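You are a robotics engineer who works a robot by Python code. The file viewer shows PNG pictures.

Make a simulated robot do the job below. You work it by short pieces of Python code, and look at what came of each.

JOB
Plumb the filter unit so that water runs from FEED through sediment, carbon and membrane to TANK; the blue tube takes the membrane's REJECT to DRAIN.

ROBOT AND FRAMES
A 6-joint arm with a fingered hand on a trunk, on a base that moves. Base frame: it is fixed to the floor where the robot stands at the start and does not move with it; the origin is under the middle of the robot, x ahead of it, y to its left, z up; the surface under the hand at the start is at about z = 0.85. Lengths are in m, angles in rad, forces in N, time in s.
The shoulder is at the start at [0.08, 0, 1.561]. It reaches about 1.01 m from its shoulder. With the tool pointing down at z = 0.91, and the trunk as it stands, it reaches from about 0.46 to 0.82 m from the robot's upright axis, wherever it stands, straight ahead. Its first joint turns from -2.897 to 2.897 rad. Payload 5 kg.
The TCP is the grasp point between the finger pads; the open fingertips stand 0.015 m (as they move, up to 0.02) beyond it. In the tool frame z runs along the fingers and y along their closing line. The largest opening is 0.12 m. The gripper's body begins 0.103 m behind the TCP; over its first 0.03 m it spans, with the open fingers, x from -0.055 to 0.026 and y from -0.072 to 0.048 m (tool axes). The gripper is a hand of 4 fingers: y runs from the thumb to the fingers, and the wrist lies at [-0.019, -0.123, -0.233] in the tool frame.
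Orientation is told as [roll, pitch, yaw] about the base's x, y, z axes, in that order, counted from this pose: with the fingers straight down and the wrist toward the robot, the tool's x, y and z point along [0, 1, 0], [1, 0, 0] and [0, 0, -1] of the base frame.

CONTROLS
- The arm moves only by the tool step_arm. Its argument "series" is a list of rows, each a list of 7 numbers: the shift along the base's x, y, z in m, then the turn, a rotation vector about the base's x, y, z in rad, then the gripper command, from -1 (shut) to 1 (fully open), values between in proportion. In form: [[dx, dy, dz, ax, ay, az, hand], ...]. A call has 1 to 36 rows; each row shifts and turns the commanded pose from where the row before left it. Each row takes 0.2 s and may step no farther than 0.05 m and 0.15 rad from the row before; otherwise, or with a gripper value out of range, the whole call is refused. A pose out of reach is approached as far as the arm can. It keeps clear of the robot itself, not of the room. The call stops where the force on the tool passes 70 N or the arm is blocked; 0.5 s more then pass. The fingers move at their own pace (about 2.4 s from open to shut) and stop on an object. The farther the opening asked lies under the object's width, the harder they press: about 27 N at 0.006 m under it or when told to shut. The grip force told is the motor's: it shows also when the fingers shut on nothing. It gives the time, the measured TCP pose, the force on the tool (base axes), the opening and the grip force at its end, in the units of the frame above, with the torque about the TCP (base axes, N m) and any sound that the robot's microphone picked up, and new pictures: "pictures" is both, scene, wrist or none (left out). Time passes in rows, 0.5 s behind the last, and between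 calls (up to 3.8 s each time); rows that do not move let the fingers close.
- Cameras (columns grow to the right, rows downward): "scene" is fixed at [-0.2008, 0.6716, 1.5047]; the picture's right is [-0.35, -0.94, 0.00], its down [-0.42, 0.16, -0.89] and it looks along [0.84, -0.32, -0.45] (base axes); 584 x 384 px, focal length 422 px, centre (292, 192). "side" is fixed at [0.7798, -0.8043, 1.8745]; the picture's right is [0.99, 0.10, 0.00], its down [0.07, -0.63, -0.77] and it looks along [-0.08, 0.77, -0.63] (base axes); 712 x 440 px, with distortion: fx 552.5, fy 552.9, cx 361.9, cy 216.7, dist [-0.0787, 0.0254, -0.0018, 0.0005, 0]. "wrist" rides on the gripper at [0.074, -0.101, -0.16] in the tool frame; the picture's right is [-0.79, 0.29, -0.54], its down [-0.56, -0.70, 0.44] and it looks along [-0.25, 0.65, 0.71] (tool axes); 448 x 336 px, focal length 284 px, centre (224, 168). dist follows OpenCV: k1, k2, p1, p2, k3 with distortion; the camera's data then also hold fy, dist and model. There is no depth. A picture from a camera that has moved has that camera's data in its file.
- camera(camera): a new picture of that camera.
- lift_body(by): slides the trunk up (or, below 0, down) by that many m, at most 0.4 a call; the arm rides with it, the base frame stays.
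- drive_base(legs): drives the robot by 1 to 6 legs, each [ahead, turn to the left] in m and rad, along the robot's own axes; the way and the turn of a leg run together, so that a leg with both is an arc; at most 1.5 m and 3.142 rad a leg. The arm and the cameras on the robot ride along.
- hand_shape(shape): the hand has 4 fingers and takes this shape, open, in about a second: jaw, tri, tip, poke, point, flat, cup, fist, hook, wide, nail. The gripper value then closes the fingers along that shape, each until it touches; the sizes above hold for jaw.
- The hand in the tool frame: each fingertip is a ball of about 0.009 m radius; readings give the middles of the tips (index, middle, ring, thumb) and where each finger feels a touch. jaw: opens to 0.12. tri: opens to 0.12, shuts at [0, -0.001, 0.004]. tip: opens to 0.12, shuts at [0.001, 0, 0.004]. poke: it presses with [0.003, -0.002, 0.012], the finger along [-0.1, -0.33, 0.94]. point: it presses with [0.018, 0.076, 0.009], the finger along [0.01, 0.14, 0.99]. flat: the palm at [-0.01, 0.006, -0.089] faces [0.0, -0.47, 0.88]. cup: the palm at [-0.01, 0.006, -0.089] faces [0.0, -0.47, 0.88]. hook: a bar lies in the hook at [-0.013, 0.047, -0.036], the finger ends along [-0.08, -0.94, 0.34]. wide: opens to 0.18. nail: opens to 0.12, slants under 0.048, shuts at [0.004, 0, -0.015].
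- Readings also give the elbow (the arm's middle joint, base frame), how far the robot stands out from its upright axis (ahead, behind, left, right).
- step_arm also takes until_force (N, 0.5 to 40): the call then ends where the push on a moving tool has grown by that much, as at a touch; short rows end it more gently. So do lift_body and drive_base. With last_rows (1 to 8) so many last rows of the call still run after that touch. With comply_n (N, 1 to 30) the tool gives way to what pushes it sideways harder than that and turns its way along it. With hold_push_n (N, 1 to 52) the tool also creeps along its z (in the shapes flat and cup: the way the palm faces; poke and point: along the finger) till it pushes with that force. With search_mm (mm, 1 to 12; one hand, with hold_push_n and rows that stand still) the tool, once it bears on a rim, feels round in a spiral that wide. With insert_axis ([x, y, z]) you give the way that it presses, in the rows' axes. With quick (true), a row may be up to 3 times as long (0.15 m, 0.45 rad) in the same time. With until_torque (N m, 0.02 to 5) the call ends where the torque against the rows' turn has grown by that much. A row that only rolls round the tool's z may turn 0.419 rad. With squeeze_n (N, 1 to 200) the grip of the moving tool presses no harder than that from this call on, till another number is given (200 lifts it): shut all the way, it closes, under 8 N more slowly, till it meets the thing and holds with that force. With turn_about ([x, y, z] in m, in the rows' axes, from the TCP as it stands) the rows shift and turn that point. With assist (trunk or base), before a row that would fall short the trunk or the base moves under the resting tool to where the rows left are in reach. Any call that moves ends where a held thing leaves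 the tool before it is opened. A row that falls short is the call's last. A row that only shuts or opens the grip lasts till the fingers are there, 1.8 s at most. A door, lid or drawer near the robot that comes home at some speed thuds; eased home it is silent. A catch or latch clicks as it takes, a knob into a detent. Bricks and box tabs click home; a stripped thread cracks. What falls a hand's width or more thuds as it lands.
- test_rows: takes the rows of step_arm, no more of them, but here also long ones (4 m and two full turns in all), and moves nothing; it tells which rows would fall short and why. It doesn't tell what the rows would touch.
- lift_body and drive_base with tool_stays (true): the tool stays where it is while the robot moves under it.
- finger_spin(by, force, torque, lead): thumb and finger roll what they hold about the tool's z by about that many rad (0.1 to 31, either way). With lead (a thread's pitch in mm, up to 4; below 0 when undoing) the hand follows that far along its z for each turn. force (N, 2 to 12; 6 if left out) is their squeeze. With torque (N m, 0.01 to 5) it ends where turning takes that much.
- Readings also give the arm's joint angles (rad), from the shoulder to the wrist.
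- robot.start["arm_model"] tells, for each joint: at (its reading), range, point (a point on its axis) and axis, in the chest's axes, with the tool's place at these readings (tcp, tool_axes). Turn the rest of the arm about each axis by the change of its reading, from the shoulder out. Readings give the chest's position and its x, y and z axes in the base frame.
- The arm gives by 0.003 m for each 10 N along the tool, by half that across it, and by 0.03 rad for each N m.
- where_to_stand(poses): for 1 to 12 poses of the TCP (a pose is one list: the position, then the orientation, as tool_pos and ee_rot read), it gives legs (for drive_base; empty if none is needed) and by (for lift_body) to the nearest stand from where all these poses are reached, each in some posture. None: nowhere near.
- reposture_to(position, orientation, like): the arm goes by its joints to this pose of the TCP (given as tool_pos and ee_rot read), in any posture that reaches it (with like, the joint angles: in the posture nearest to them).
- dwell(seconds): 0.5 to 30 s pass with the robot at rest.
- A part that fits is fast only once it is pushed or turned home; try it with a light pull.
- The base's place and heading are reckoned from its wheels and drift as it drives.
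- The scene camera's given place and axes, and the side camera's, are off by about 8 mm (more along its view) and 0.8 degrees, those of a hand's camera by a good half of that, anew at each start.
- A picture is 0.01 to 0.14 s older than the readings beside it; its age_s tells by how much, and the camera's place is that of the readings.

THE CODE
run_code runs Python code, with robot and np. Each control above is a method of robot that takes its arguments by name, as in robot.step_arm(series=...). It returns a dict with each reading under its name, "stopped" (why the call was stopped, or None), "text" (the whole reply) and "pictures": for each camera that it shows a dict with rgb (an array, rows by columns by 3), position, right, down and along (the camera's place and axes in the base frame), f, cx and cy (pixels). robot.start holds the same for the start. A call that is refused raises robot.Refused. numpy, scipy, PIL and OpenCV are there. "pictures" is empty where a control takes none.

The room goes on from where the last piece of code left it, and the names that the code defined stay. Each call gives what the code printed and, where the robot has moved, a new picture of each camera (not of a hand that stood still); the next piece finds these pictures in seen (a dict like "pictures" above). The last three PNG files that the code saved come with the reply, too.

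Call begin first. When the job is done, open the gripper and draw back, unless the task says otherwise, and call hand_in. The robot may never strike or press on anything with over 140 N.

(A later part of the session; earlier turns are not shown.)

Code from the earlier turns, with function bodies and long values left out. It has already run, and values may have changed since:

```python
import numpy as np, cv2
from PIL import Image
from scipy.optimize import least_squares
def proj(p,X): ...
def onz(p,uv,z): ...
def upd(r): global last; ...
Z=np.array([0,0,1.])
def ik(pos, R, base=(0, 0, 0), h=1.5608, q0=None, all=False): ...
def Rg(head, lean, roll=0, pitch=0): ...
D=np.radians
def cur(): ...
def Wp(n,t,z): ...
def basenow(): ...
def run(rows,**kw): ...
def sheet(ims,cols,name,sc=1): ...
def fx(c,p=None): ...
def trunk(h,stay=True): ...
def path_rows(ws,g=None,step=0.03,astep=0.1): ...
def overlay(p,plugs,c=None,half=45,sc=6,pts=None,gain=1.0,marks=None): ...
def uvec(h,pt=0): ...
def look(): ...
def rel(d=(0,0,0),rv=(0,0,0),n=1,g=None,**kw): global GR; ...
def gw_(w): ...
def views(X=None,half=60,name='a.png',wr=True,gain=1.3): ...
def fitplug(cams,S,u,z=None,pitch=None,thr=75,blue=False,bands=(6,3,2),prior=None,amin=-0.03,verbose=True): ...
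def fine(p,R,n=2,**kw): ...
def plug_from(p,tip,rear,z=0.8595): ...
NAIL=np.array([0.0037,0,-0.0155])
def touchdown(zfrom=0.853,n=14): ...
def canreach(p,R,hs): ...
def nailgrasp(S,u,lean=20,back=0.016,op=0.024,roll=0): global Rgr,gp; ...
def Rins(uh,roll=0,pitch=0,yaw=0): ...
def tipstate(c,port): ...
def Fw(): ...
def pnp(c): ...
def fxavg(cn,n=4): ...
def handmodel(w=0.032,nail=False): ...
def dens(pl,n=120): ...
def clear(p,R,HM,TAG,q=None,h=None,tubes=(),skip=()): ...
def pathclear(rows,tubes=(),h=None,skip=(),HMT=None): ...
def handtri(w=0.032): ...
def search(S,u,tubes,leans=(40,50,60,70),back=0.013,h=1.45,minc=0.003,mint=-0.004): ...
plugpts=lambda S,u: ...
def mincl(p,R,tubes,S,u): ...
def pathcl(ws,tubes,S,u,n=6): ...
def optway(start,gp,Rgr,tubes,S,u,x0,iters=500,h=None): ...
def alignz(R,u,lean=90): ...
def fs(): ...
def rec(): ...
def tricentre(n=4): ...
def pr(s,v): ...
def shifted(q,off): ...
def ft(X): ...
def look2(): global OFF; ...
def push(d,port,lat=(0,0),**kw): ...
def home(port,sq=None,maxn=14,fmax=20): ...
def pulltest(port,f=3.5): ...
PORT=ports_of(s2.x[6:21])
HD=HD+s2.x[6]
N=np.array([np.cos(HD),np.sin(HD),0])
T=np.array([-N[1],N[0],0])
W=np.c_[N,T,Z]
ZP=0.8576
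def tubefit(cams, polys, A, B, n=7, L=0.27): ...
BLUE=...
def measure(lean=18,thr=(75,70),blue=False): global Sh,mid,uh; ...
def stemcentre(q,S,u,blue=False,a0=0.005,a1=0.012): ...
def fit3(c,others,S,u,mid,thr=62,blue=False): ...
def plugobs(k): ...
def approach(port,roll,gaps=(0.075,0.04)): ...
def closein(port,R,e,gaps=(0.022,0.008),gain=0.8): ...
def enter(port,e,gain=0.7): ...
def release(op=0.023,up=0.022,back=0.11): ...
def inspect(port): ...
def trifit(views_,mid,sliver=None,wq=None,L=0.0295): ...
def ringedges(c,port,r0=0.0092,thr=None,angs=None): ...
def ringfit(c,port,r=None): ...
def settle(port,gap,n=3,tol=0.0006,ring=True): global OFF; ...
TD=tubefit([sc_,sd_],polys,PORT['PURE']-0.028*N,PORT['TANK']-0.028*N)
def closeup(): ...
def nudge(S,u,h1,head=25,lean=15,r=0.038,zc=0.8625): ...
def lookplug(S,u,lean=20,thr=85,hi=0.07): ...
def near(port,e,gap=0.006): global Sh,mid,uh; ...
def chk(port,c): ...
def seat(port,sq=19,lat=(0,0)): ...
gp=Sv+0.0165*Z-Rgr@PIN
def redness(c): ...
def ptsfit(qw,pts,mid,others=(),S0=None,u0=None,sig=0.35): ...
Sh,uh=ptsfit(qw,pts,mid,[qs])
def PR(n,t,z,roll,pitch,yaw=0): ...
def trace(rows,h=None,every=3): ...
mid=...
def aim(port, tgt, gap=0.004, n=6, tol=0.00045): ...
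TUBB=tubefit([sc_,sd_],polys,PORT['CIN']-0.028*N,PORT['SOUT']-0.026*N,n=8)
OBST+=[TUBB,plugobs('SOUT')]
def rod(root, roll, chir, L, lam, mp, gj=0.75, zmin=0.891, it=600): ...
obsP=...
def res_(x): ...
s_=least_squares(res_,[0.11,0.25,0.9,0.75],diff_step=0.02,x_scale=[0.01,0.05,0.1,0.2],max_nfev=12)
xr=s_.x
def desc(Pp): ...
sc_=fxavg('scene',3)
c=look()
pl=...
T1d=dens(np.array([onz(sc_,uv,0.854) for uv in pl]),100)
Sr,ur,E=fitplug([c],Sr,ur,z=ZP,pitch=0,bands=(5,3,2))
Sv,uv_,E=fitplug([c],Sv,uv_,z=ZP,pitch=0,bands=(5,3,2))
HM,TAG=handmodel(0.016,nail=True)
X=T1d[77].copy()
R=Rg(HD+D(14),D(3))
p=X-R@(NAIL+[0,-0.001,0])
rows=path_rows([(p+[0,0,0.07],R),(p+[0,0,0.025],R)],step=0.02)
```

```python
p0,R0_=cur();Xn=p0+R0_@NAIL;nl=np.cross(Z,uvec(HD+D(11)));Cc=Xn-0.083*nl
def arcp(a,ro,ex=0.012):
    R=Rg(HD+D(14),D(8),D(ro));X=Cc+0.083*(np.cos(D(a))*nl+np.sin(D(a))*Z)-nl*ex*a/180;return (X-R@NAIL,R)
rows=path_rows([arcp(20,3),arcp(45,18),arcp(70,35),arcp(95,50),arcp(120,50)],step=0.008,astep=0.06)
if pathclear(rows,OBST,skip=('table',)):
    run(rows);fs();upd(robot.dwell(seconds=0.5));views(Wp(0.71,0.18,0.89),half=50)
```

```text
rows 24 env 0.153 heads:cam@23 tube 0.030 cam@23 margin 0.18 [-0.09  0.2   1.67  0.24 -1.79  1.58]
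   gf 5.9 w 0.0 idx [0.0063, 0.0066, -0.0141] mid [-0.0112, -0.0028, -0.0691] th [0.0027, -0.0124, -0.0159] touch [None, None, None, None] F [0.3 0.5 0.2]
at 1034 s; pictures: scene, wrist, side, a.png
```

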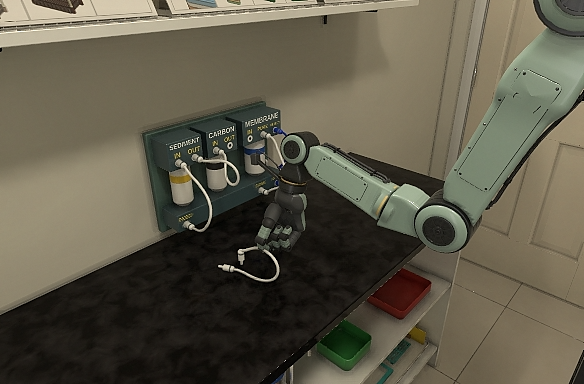

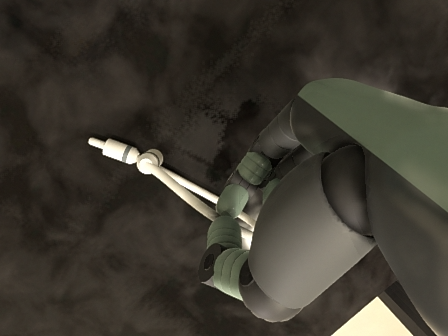

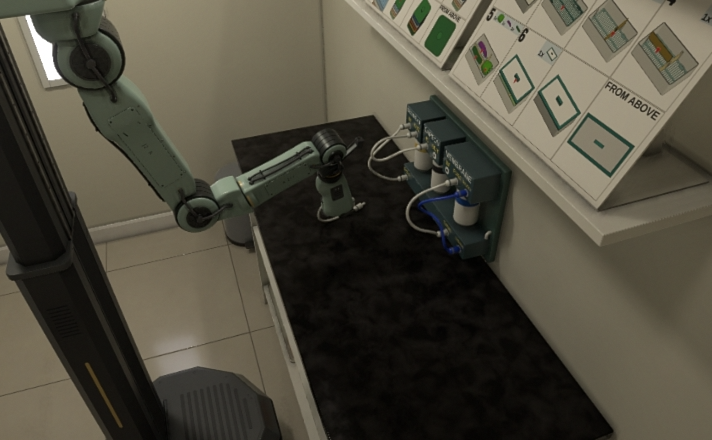

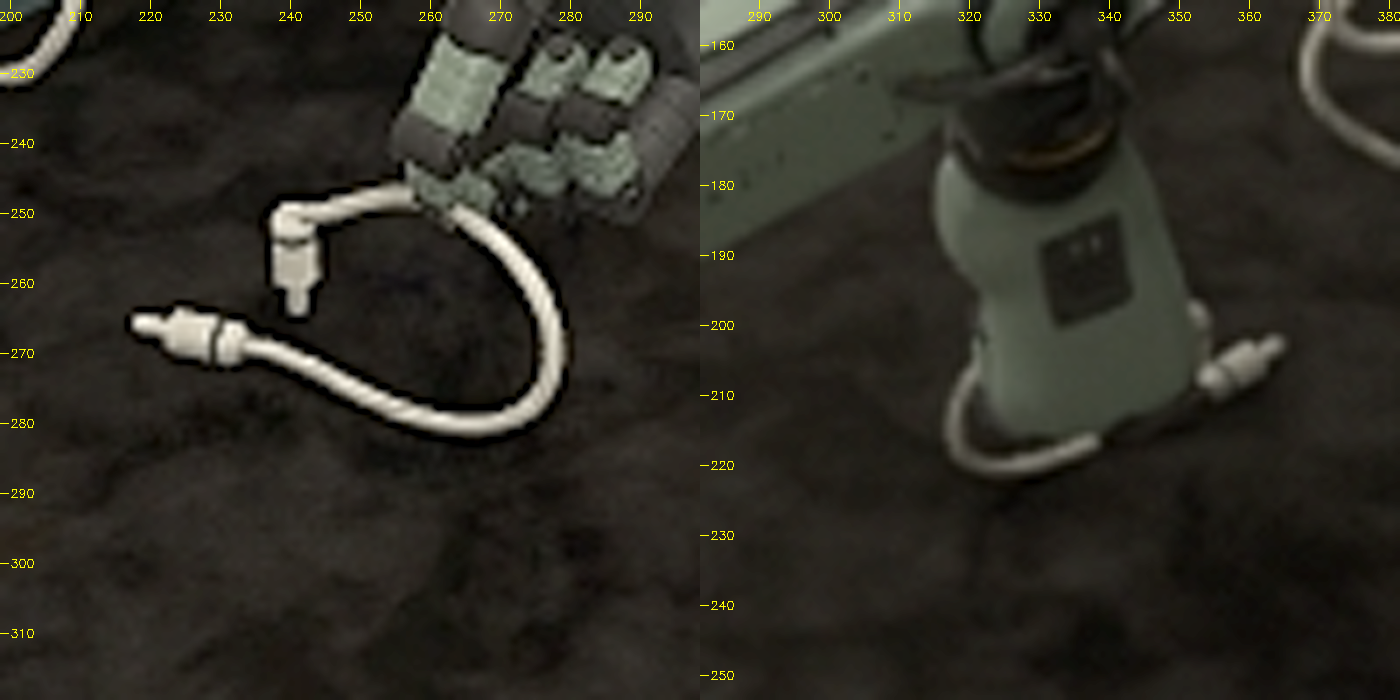

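```python
rows=path_rows([arcp(140,45,0.04),arcp(158,38,0.05),arcp(172,28,0.058)],step=0.008,astep=0.06)
if pathclear(rows,OBST):
    run(rows,until_force=3);print(cur()[0]@W);upd(robot.dwell(seconds=0.5));q1=fx('scene')
    rel(n=2,g=gw_(0.008));rel(n=2,g=gw_(0.022));rel([0,0,0.05],n=5)
    rows=path_rows([(0.68,0.12,0.96,20,15)],step=0.02)
    if pathclear(rows,OBST): run(rows)
    upd(robot.dwell(seconds=1));q2=fx('scene');sheet([overlay(q_,[],c=(262,262),half=55,sc=6,gain=1.3) for q_ in (q1,q2)],2,'a.png')
```

```text
rows 16 env 0.010 table:idx@15 tube 0.027 cam@15 margin 0.23 [-0.1   0.17  1.58 -0.14 -1.61  1.49]
[0.7184 0.0577 0.8646]
  rows 6 env 0.070 table:idx@0 tube 0.043 cam@0 margin 0.24 [-0.54  0.08  1.86 -0.7  -1.77  1.65]
at 1046 s; pictures: scene, wrist, side, a.png
```

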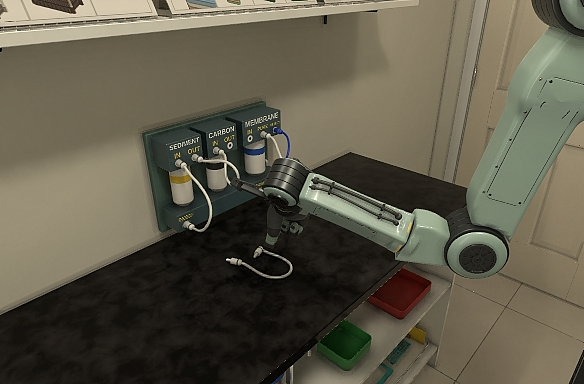

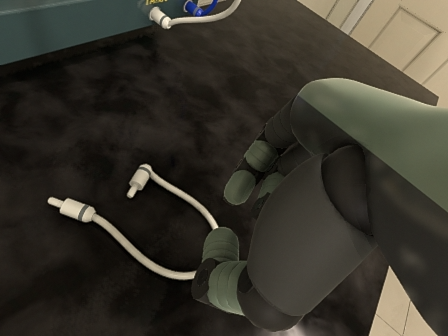

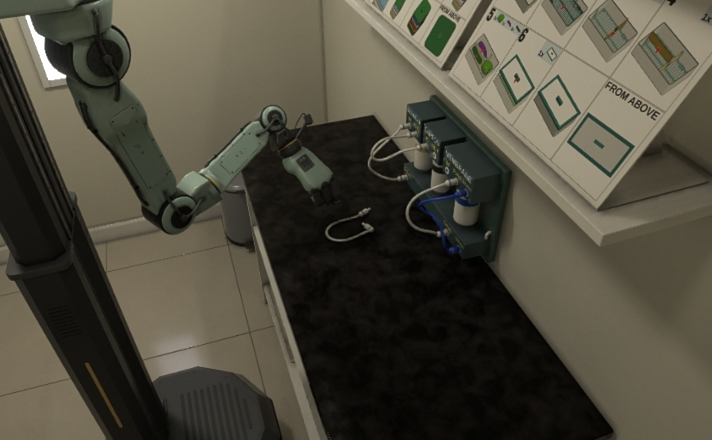

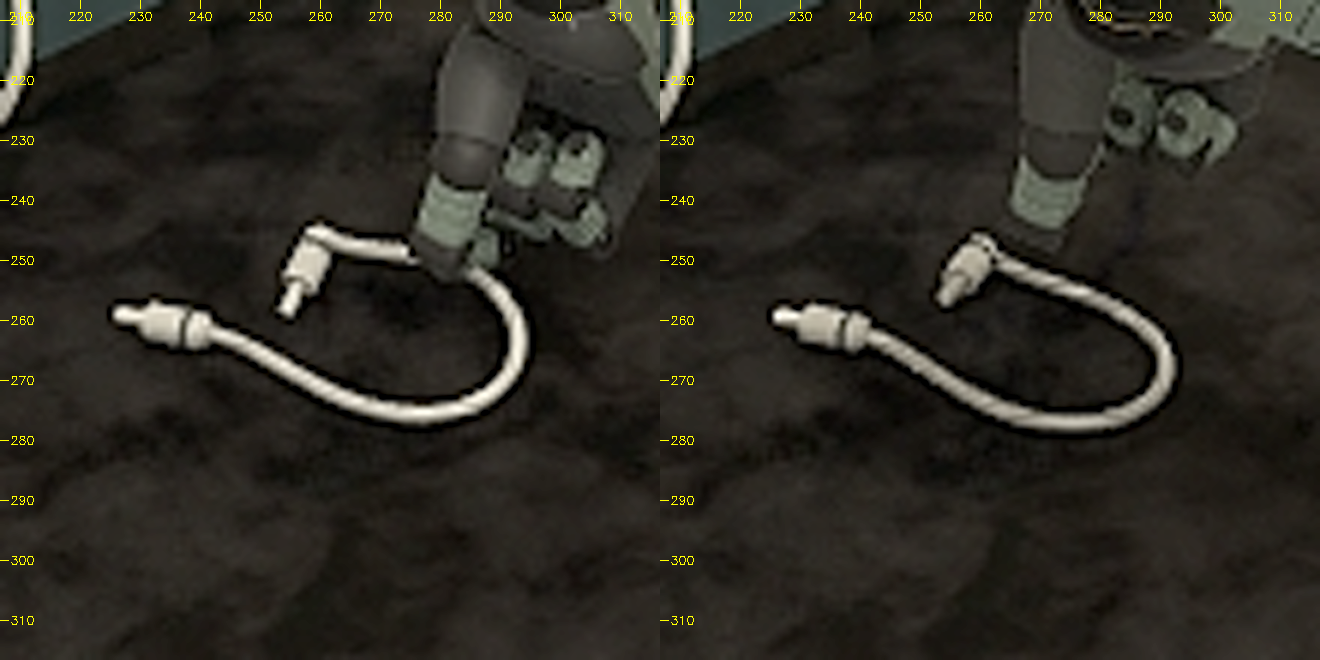

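```python
c=look();S,u=plug_from(c,(48,200),(94,215),z=ZP);S,u,E=fitplug([c],S,u,z=ZP,pitch=0,bands=(6,3,2))
Sv,uv_=plug_from(c,(129,197),(148,165),z=ZP);Sv,uv_,E=fitplug([c],Sv,uv_,z=ZP,pitch=0,bands=(5,3,2))
HM,TAG=handmodel(0.024,nail=True);hd=np.arctan2(u[1],u[0]);R=Rg(hd,D(20));p=S-0.0175*u-R@NAIL
print(clear(p,R,HM,TAG,None,None,[np.array([Sv+a*uv_ for a in np.linspace(-0.024,0.012,8)])],skip=('table',))[1],clear(p,R,HM,TAG,None,None,OBST,skip=('table',)))
S,u=lookplug(S,u)
```

```text
fit n [212] rms 0.32 S [0.8081 0.1568 0.8577] head 23.7 pitch 0.0
fit n [146] rms 0.31 S [0.7821 0.0923 0.8576] head 112.0 pitch -0.0
(np.float64(0.008461488906162704), np.str_('ring')) ((np.float64(0.12639305940280063), 'bar:idx'), (np.float64(0.06870308018153443), np.str_('cam')))
  rows 6 env 0.041 table:th@5 tube 0.049 palm@3 margin 0.31 [-0.47  0.2   1.46 -0.68 -1.41  1.78]
fit n [258] rms 0.22 S [0.8081 0.1579 0.8577] head 23.6 pitch 0.0
at 1049 s; pictures: scene, wrist, side, a.png
```

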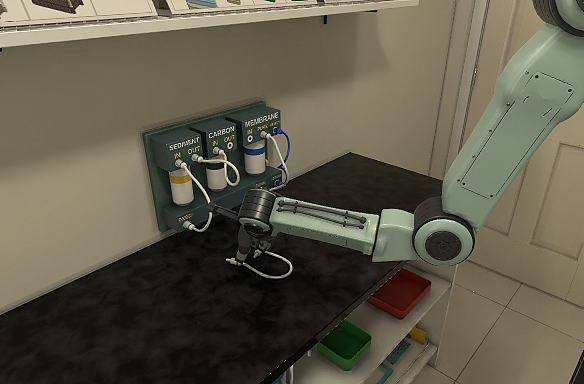

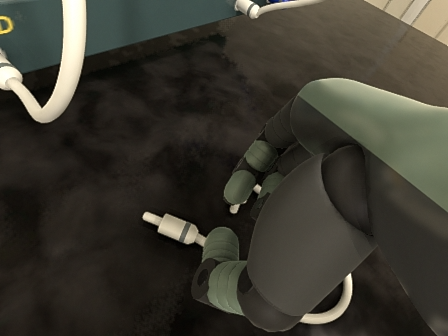

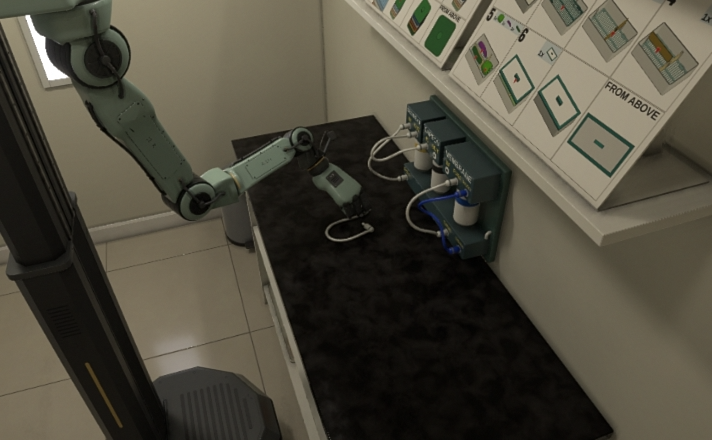

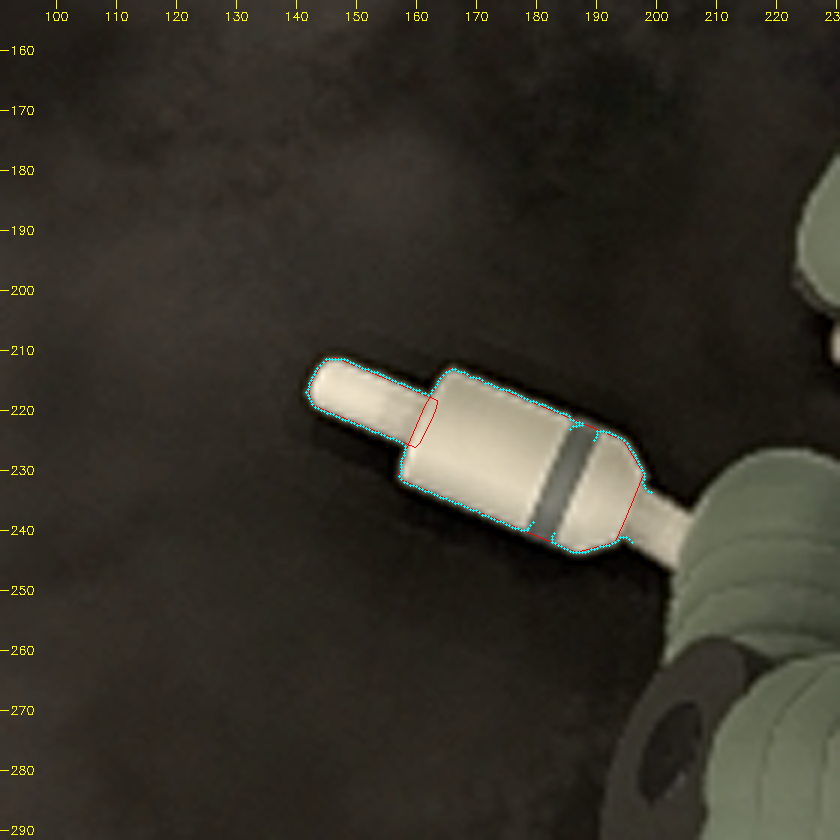

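```python
c=nailgrasp(S,u,back=0.017)
Image.fromarray(overlay(c,[(S,u)],half=60,sc=5,gain=1.3)).save('a.png')
if (c['tp']-gp)[2]<0.0045: closeup()
```

```text
STOPPED stopped in row 10: the force on the tool changed by as much as was asked; the commanded pose now lies on the row's line, as far along as the tool got
err [-0.001  -0.0006  0.0024] touch [None, None, None, [-0.0026, -0.0168, -0.0067]]
   gf 4.9 w 0.0089 idx [0.0053, 0.0124, -0.0143] mid [-0.0103, -0.0037, -0.0674] th [0.0024, -0.0162, -0.017] touch [[0.005, 0.005, -0.0141], None, None, [0.0009, -0.0105, -0.0127]] F [-1.2 -0.4  3.3]
   gf 2.7 w 0.008 idx [0.0053, 0.0124, -0.0143] mid [-0.0108, -0.0039, -0.0642] th [0.0034, -0.0178, -0.0159] touch [[0.0053, 0.0049, -0.0122], None, None, [0.0031, -0.0098, -0.0135]] F [-0.4 -0.  -0.1]
   gf 6.8 w 0.0081 idx [0.0049, 0.0117, -0.0149] mid [-0.0108, -0.0019, -0.0686] th [0.0028, -0.0167, -0.0165] touch [[0.0051, 0.0046, -0.014], None, None, [0.0029, -0.0093, -0.0151]] F [-0.1 -0.1 -0.2]
   gf 11.9 w 0.0074 idx [0.0052, 0.0104, -0.0152] mid [-0.0108, -0.0019, -0.0686] th [0.0023, -0.0162, -0.0166] touch [[0.0052, 0.005, -0.0144], None, None, [0.003, -0.0094, -0.0152]] F [-0.1 -0.2 -0.1]
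at 1059 s; pictures: scene, wrist, side, a.png, b.png
```

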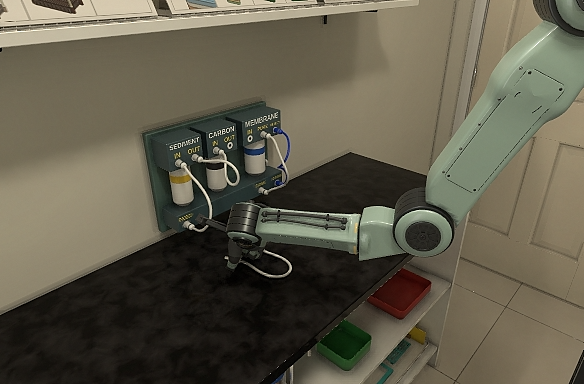

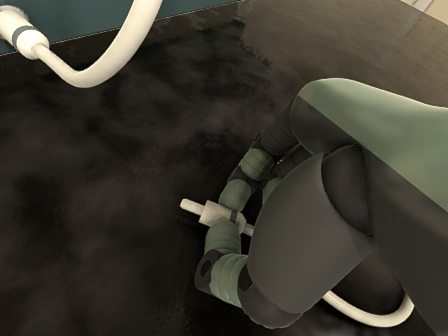

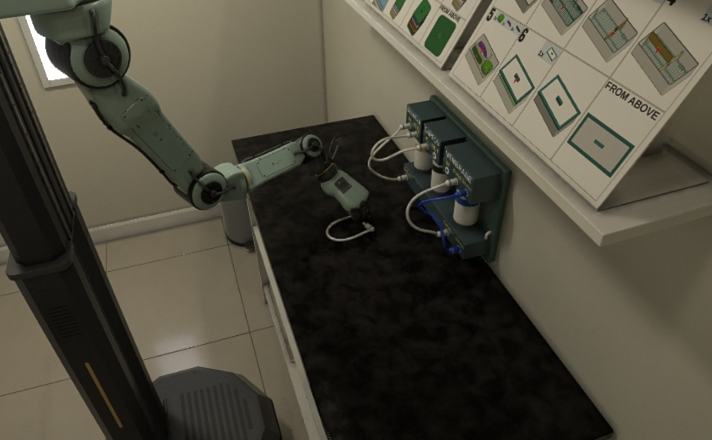

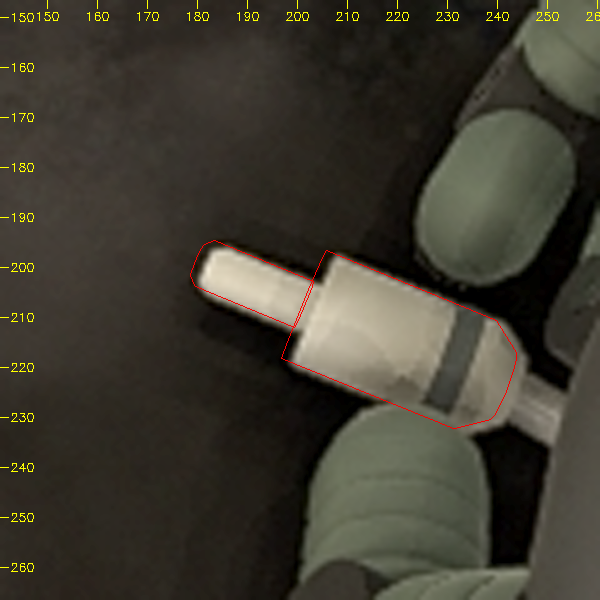

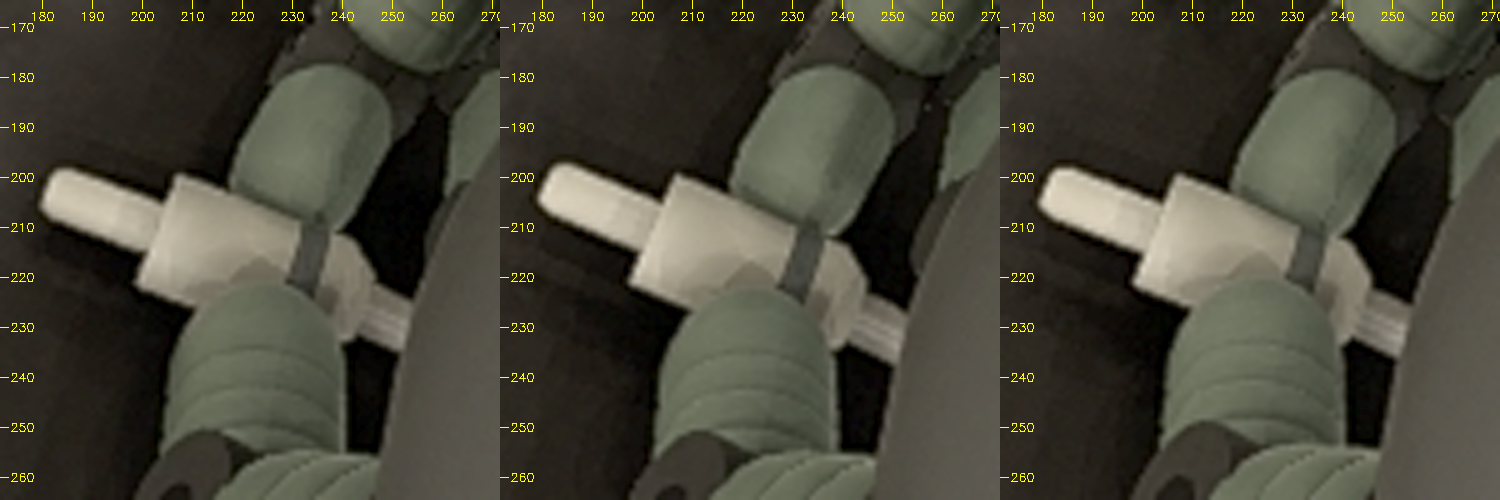

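```python
HM,TAG=handmodel(0.010,nail=True)
uh_=np.array([np.cos(D(18)),-0.06,np.sin(D(18))]);uh_/=np.linalg.norm(uh_);tip_=np.array([0.0328,-0.0045,-0.0035])
for ro in (15,25,30,35,40,45):
    R=Rins(uh_,ro);p=PORT['COUT']+0.016*N-R@tip_;q=ik(p,R,basenow()[0],1.555)
    print(ro,'env %.3f %s'%clear(p,R,HM,TAG,q,1.555,OBST)[0],'CINplug %.4f %s'%clear(p,R,HM,TAG,None,None,[plugobs('CIN')])[1],'tubes %.3f %s'%clear(p,R,HM,TAG,q,1.555,[TUBB,TD,BLUE,plugobs('PURE')])[1],canreach(p,R,[1.5,1.555]),canreach(p-0.09*N,R,[1.5,1.555]))
rows=path_rows([(0.775,0.11,0.90,18,20),(0.765,0.05,0.96,10,20)],step=0.008,astep=0.05)
if pathclear(rows,OBST):
    run(rows);trunk(1.555);fs()
    rows=path_rows([(0.77,0.02,1.04,8,20),(0.79,0.015,1.09,0,20,15)],step=0.008,astep=0.05)
    if pathclear(rows,OBST): run(rows);fs()
```

```text
15 env 0.002 heads:th CINplug -0.0013 th tubes 0.006 th [(1.5, np.float64(0.23)), (1.555, np.float64(0.35))] [(1.5, np.float64(0.05)), (1.555, np.float64(0.17))]
25 env 0.002 heads:th CINplug 0.0052 th tubes 0.012 th [(1.5, np.float64(0.21)), (1.555, np.float64(0.34))] [(1.5, np.float64(0.03)), (1.555, np.float64(0.16))]
30 env 0.002 heads:th CINplug 0.0085 th tubes 0.015 th [(1.5, np.float64(0.21)), (1.555, np.float64(0.34))] [(1.5, np.float64(0.02)), (1.555, np.float64(0.16))]
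35 env 0.002 heads:th CINplug 0.0118 th tubes 0.018 th [(1.5, np.float64(0.21)), (1.555, np.float64(0.34))] [(1.5, np.float64(0.02)), (1.555, np.float64(0.16))]
40 env 0.002 heads:th CINplug 0.0150 th tubes 0.021 th [(1.5, np.float64(0.22)), (1.555, np.float64(0.35))] [(1.5, np.float64(0.03)), (1.555, np.float64(0.16))]
45 env 0.002 heads:th CINplug 0.0182 th tubes 0.024 th [(1.5, np.float64(0.22)), (1.555, np.float64(0.35))] [(1.5, np.float64(0.04)), (1.555, np.float64(0.17))]
  rows 20 env 0.011 table:th@0 tube 0.054 cam@19 margin 0.37 [-0.34  0.2   1.67 -0.7  -1.64  1.72]
   gf 12.1 w 0.0074 idx [0.0052, 0.0104, -0.0152] mid [-0.0108, -0.0019, -0.0686] th [0.0023, -0.0162, -0.0166] touch [[0.0051, 0.0052, -0.0144], None, None, [0.0035, -0.0094, -0.0144]] F [ 0.1  0.5 -0.7]
  rows 18 env 0.073 shelf:wrist@17 tube 0.056 th@14 margin 0.15 [-0.16  0.33  1.79 -0.46 -1.86  1.7 ]
   gf 12.2 w 0.0074 idx [0.0052, 0.0104, -0.0152] mid [-0.0108, -0.0019, -0.0686] th [0.0023, -0.0162, -0.0166] touch [[0.004, 0.0053, -0.0138], None, None, [0.0029, -0.0083, -0.0155]] F [-0.3  0.5 -1. ]
at 1069 s; pictures: scene, wrist, side
```

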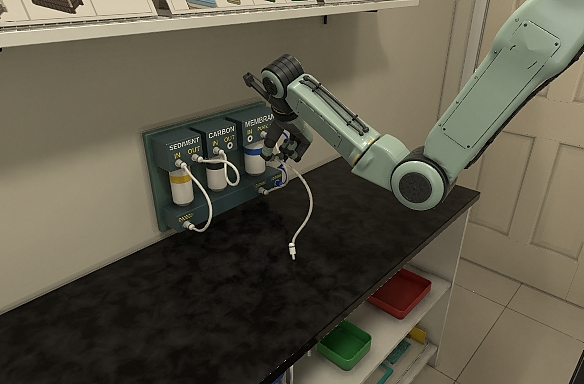

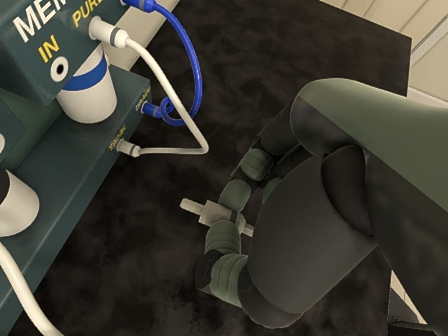

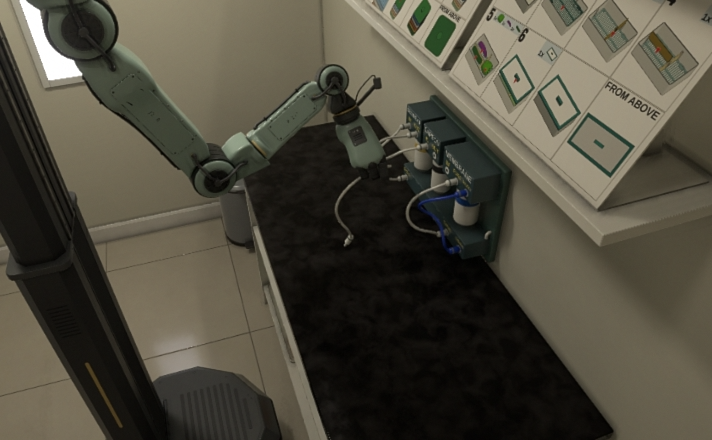

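```python
rows=path_rows([(0.835,0.02,1.092,-18,20,25)],step=0.008,astep=0.05)
if pathclear(rows,OBST):
    run(rows);fs();c,sd_=measure();Sh,uh=fit3(c,[sd_],Sh,uh,mid)
```

```text
rows 8 env 0.039 shelf:wrist@7 tube 0.056 th@7 margin 0.11 [-0.13  0.47  1.61 -0.35 -1.9   2.06]
   gf 12.8 w 0.0074 idx [0.0052, 0.0104, -0.0152] mid [-0.0108, -0.0019, -0.0686] th [0.0023, -0.0162, -0.0166] touch [[0.0044, 0.0045, -0.0129], None, None, [0.0031, -0.0085, -0.0144]] F [ 0.7 -0.2 -0.5]
  pnp ['MIN', 'COUT'] ports off mm [-0.4  0.9 -0.5] sd [0.1 0.1 0.2] res [ 0.01  0.   -0.01 -0.  ]
in hand S [ 0.0189 -0.003  -0.0075] lean 19.2 yaw -0.2 back 0.0161 n 227
in hand S [ 0.019  -0.0035 -0.0084] lean 15.7 yaw -2.1 back 0.0160 n [226, 21] off mid [ 0.0003  0.0012 -0.0009]
   stem offset px -0.20 width 2.4 peak 95 bg 20 42
   stem offset px 0.00 width 2.4 peak 95 bg 20 43
in hand S [ 0.0192 -0.0037 -0.0087] lean 15.2 yaw -2.9 back 0.0161 off mid [ 0.0002  0.0012 -0.0006]
at 1075 s; pictures: scene, wrist, side, a.png
```

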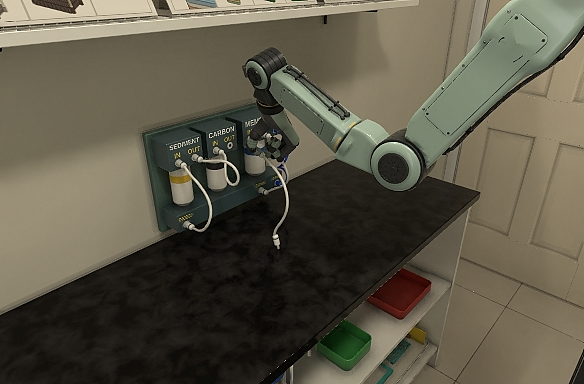

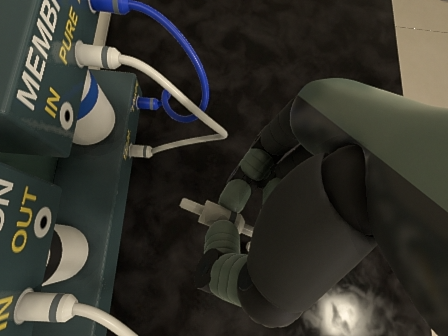

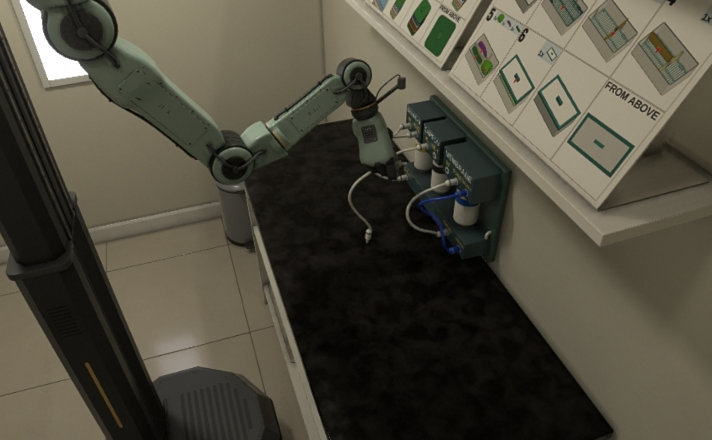

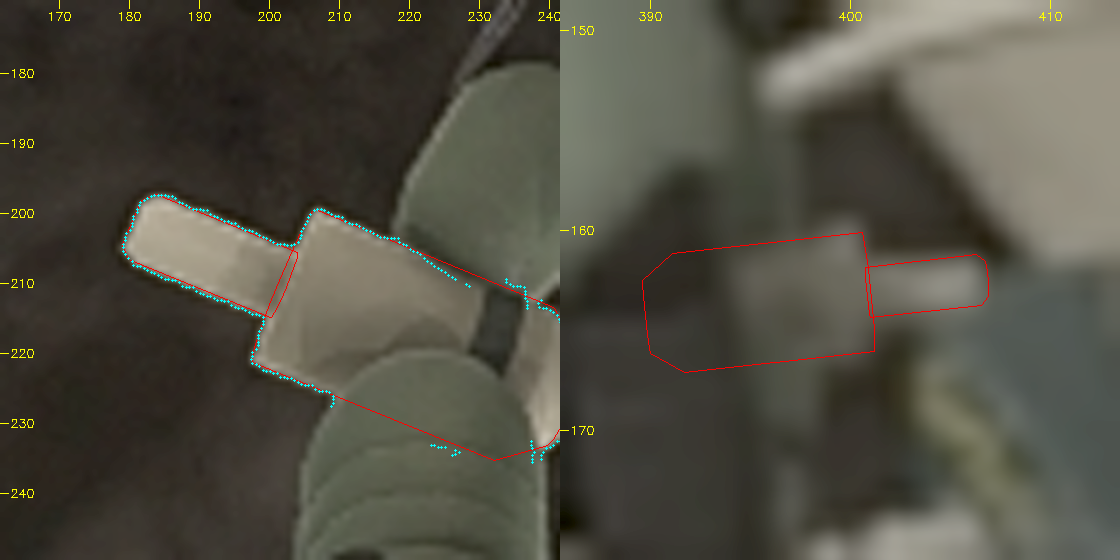

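```python
Sh=np.array([0.0191,-0.0035,-0.0084]);uh=np.array([np.cos(D(16.2)),np.sin(D(-2.2)),np.sin(D(16.2))]);uh/=np.linalg.norm(uh)
R=Rins(uh,30);p=PORT['COUT']+0.02*N-R@(Sh+0.015*uh);q=ik(p,R,basenow()[0],1.555)
print(clear(p,R,HM,TAG,q,1.555,(),skip=('heads','bottles','plate','wall'))[0],clear(p+[0,0,0.022],R,HM,TAG,q,1.555,(),skip=('heads','bottles','plate','wall'))[0])
c,e,R=approach('COUT',30,gaps=(0.06,0.03))
c,e=near('COUT',e)
```

```text
(np.float64(0.03350011499452581), 'shelf:wrist') (np.float64(0.011500114994525794), 'shelf:wrist')
  rows 6 env 0.034 shelf:wrist@5 tube 0.042 th@5 margin 0.13 [-0.05  0.52  1.52 -0.16 -1.84  1.75]
final clearance ((np.float64(0.003755632915486874), 'heads:th'), (np.float64(0.008789000768607603), np.str_('th')))
  pnp ['MIN', 'COUT'] ports off mm [ 0.2 -0.3  0.9] sd [0.1 0.1 0.2] res [-0.18 -0.08  0.17  0.08]
  tip rel port (n,t,z) mm [-60.3   0.5   0.3] head -0.1 pitch 0.0
  pnp ['COUT'] ports off mm [0. 0. 0.] sd [0.3 0.1 1.5] res [0. 0.]
  tip rel port (n,t,z) mm [-28.8   0.6  -0.1] head 0.0 pitch -0.0
  no ports
  tip rel port (n,t,z) mm [-9.2 -1.1  0.4] head 0.0 pitch 0.0
  no ports
  tip rel port (n,t,z) mm [-8.4  1.3  0.4] head 0.0 pitch -0.0
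at 1085 s; pictures: scene, wrist, side, a.png
```

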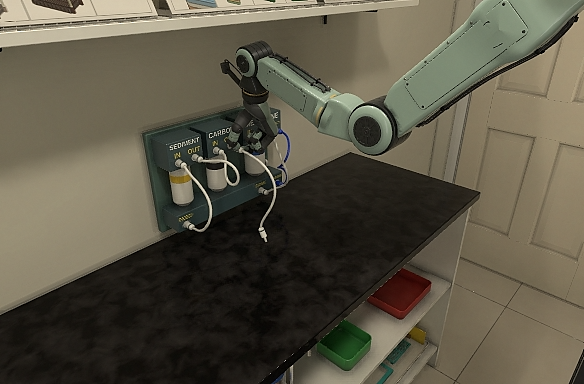

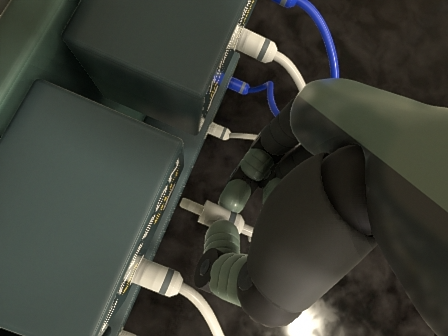

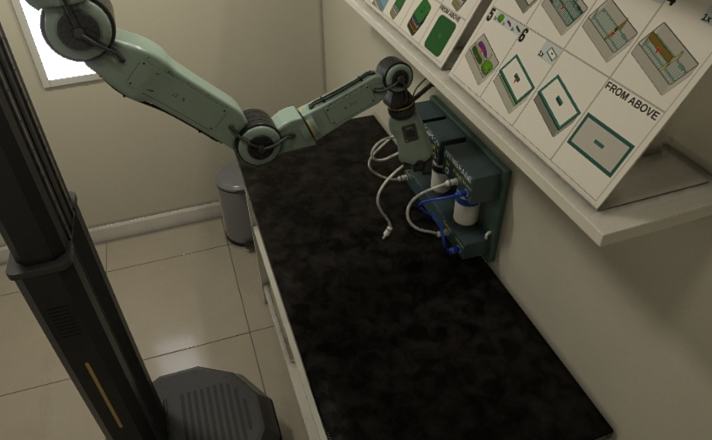

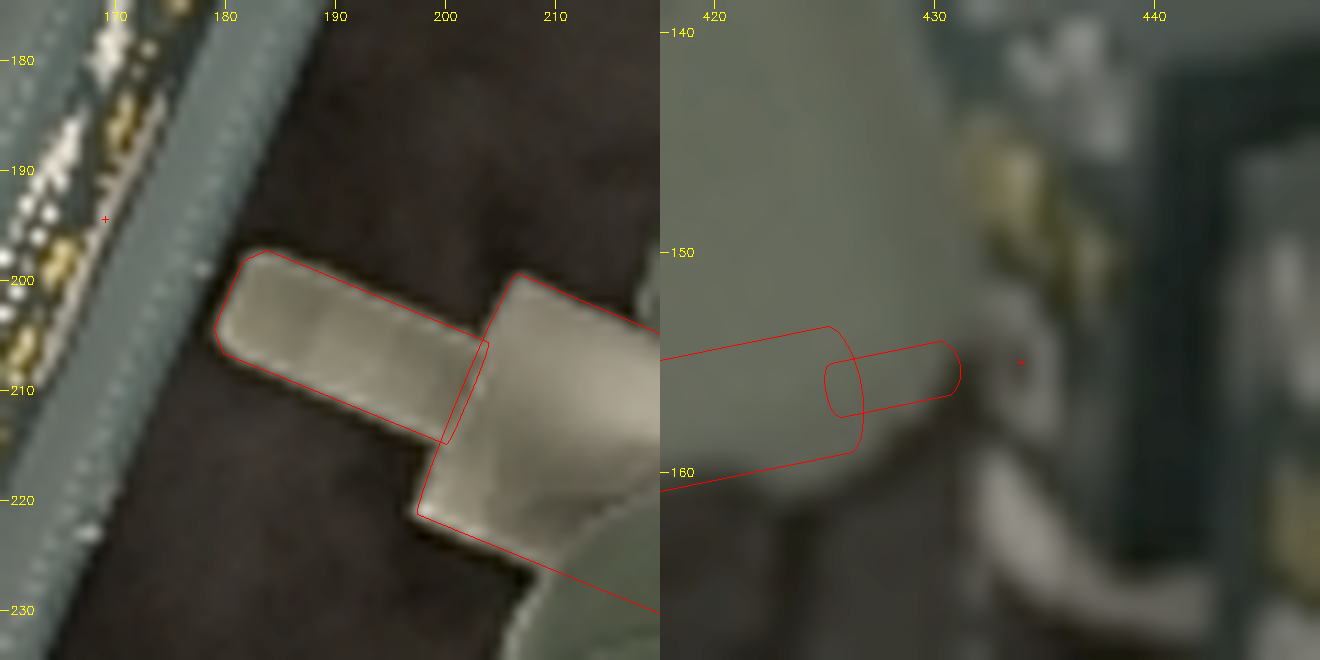

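```python
rel(Wp(0.004,-0.0006,0),n=2);upd(robot.dwell(seconds=0.5));c=look2();e=tipstate(c,'COUT');sc_=fxavg('scene',5)
Sw,uw=c['tp']+c['tR']@Sh,c['tR']@uh
sheet([overlay(c,[(Sw,uw)],c=(188,205),half=30,sc=11,gain=1.3,marks=proj(c,PORT['COUT'])),overlay(sc_,[(Sw,uw)],c=proj(sc_,PORT['COUT']),half=15,sc=22,gain=1.3,marks=proj(sc_,PORT['COUT']))],2,'a.png')
```

```text
no ports
  tip rel port (n,t,z) mm [-4.4 -0.4  1.3] head 0.1 pitch 0.0
at 1086 s; pictures: scene, wrist, side, a.png
```

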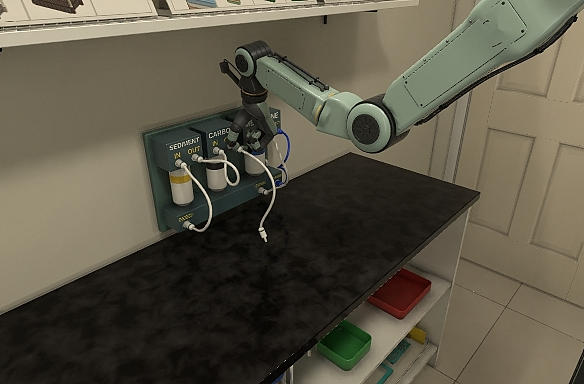

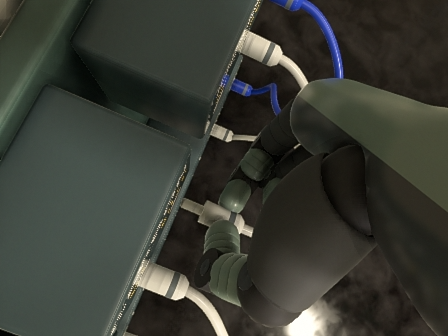

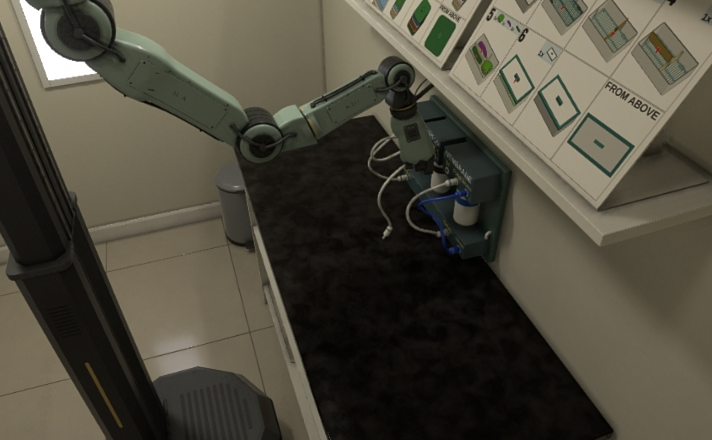

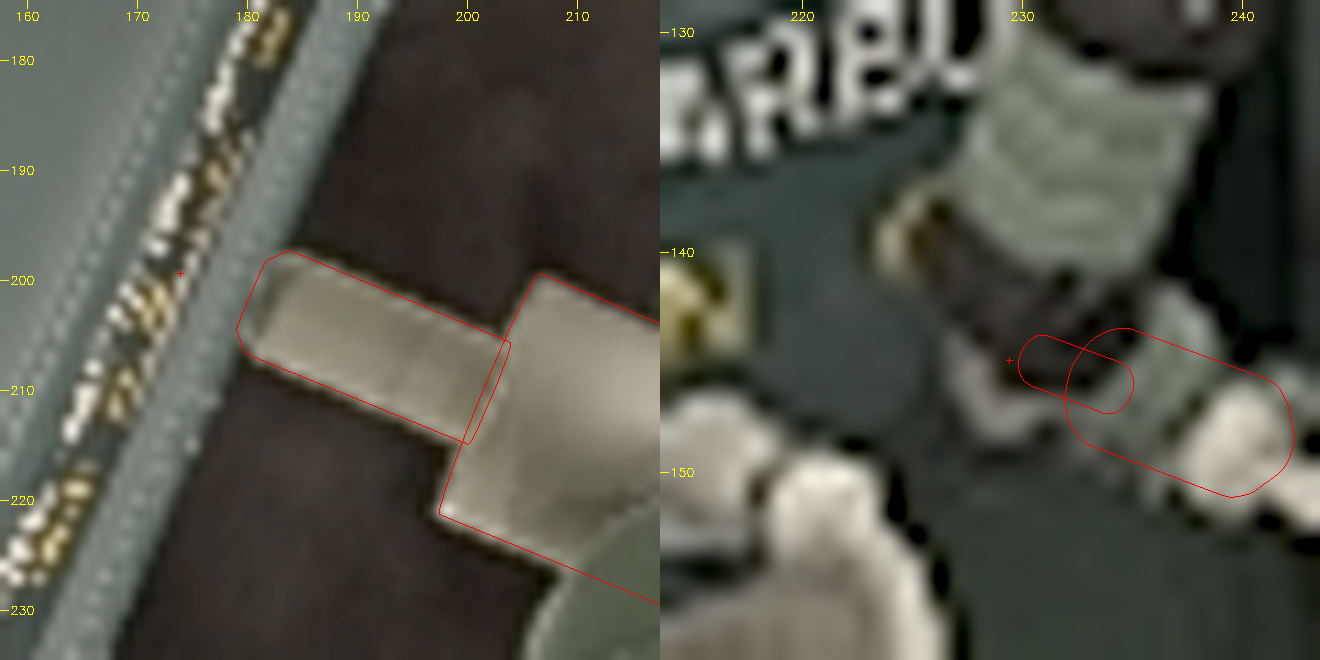

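```python
rel(Wp(0.001,0,-0.0005));seat('COUT',19)
```

```text
STOPPED stopped in row 10: the force on the tool changed by as much as was asked; the commanded pose now lies on the row's line, as far along as the tool got
  no ports
  tip rel port (n,t,z) mm [ 3.8 -0.8  0.2] head 0.1 pitch 0.0
   gf 16.0 w 0.0066 idx [0.0052, 0.0104, -0.0152] mid [-0.0108, -0.0019, -0.0686] th [0.0034, -0.0166, -0.0169] touch [[0.0036, 0.0056, -0.0124], None, None, [0.0038, -0.0088, -0.0137]] F [ 0.7 -0.3  0.1]
  e [ 5.7 -1.3 -1.6] F [-4.2 -0.1 -0.4] gf 19.6 touch [0.0075, 0.005, -0.012] None [0.0074, -0.0096, -0.0112] []
  e [ 4.8 -2.4 -1.7] F [-7.4 -0.5 -1.2] gf 18.6 touch [0.0079, 0.0043, -0.0113] None [0.0076, -0.0086, -0.01] []
  e [ 5.1 -2.2 -1.7] F [-10.2  -0.8  -2.3] gf 19.6 touch [0.0088, 0.0041, -0.0106] None [0.0064, -0.0089, -0.0092] []
  e [ 8.2 -1.  -1.7] F [-10.4  -0.3  -1.8] gf 19.3 touch [0.0098, 0.0036, -0.0108] None [0.0071, -0.0093, -0.0114] []
  e [ 8.6 -0.9 -1.5] F [-13.7  -0.6  -1.2] gf 19.0 touch [0.0102, 0.0045, -0.0101] None [0.0075, -0.0091, -0.0115] []
  e [ 9.6 -1.2 -1.6] F [-16.5   0.4  -0.6] gf 18.8 touch [0.0114, 0.0036, -0.01] None [0.0065, -0.0095, -0.0115] []
  e [10.9 -1.2 -1.3] F [-17.    0.7  -0.3] gf 19.6 touch [0.0118, 0.004, -0.009] None [0.0061, -0.0085, -0.0108] []
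  e [14.2 -1.7 -0.4] F [-16.6   0.3   0.2] gf 19.4 touch [0.0112, 0.0046, -0.0091] None [0.0058, -0.0085, -0.0115] []
  e [14.6 -1.4 -0.4] F [-17.7   0.9   0.3] gf 18.9 touch [0.0116, 0.0047, -0.009] None [0.0064, -0.0084, -0.0111] []
  e [18.7 -2.1 -0.4] F [-17.    1.1   1.7] gf 19.6 touch [0.0126, 0.0078, -0.0107] None [0.0046, -0.0094, -0.0117] []
  e [18.4 -1.9 -0.9] F [-19.5   1.5   1.4] gf 19.3 touch [0.0129, 0.0081, -0.0111] None [0.0041, -0.0098, -0.0118] []
  e [18.6 -2.  -1. ] F [-22.9   2.3   1.8] gf 19.3 touch [0.0134, 0.0095, -0.0109] None [0.0034, -0.01, -0.0122] []
False
  no ports
at 1101 s; pictures: scene, wrist, side, a.png, b.png
```

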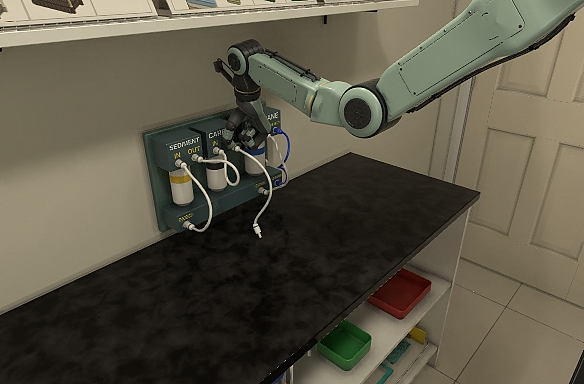

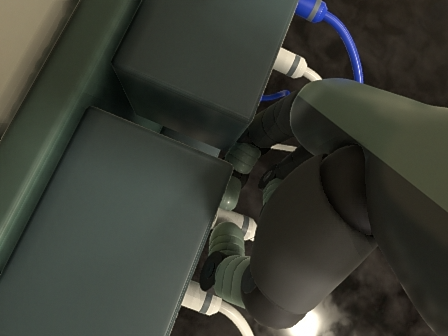

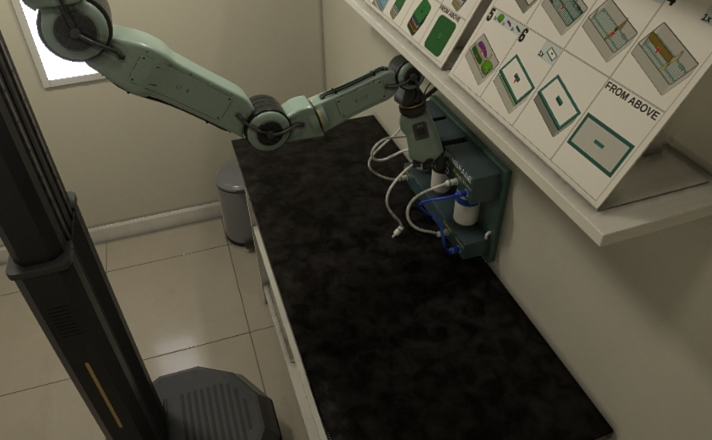

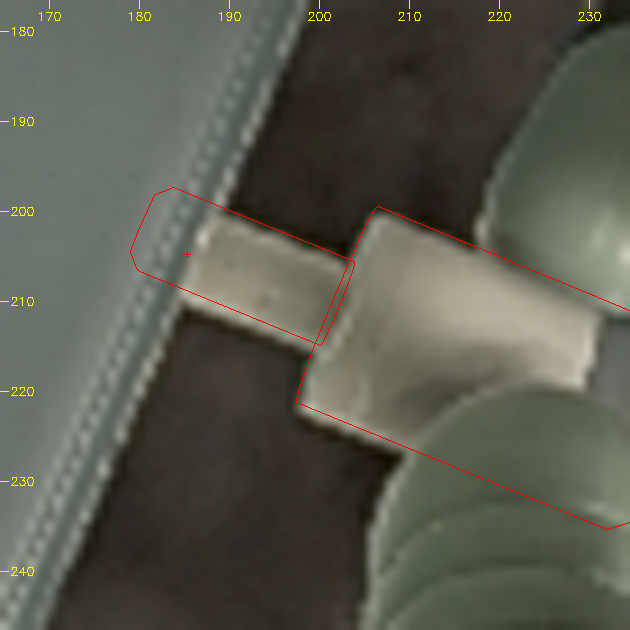

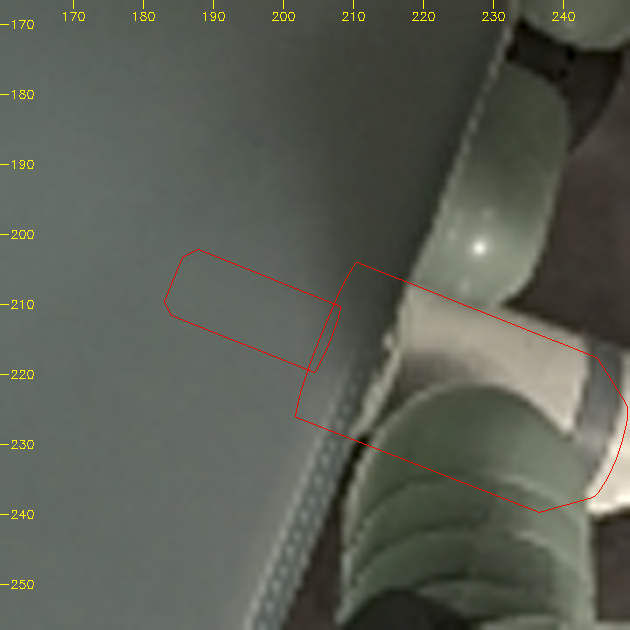

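```python
for i in range(8):
    F=Fw()[0]
    if F>-1.5: break
    push(-0.003 if F<-7 else -0.0012,'COUT')
fs();c=look2();Image.fromarray(overlay(c,[(PORT['COUT'],N)],c=(222,218),half=45,sc=7,gain=1.3)).save('b.png');views(PORT['COUT'],half=25)
```

```text
e [18.5 -2.  -1. ] F [-18.1   2.5   1.9] gf 19.3 touch [0.0131, 0.0095, -0.0114] None [0.0047, -0.0103, -0.0116] []
  e [18.6 -1.5 -0.7] F [-12.9   1.1   1.5] gf 19.4 touch [0.0125, 0.0086, -0.0108] None [0.0045, -0.0099, -0.0117] []
  e [18.1 -1.5 -1. ] F [-7.1  2.6  1. ] gf 19.0 touch [0.0137, 0.0069, -0.0101] None [0.0037, -0.01, -0.0113] []
  e [17.2 -1.1 -0.6] F [-2.3  2.   0.8] gf 18.7 touch [0.0118, 0.0063, -0.01] None [0.0042, -0.0094, -0.0121] []
  e [16.8 -1.1 -0.5] F [0.7 2.  0.6] gf 19.2 touch [0.0116, 0.0047, -0.0105] None [0.0043, -0.0107, -0.0122] []
   gf 19.2 w 0.0053 idx [0.0109, 0.01, -0.0139] mid [-0.0108, -0.0023, -0.0706] th [0.002, -0.0166, -0.0171] touch [[0.0116, 0.0047, -0.0105], None, None, [0.0043, -0.0107, -0.0122]] F [0.7 2.  0.6]
  no ports
at 1104 s; pictures: scene, wrist, side, b.png, a.png
```

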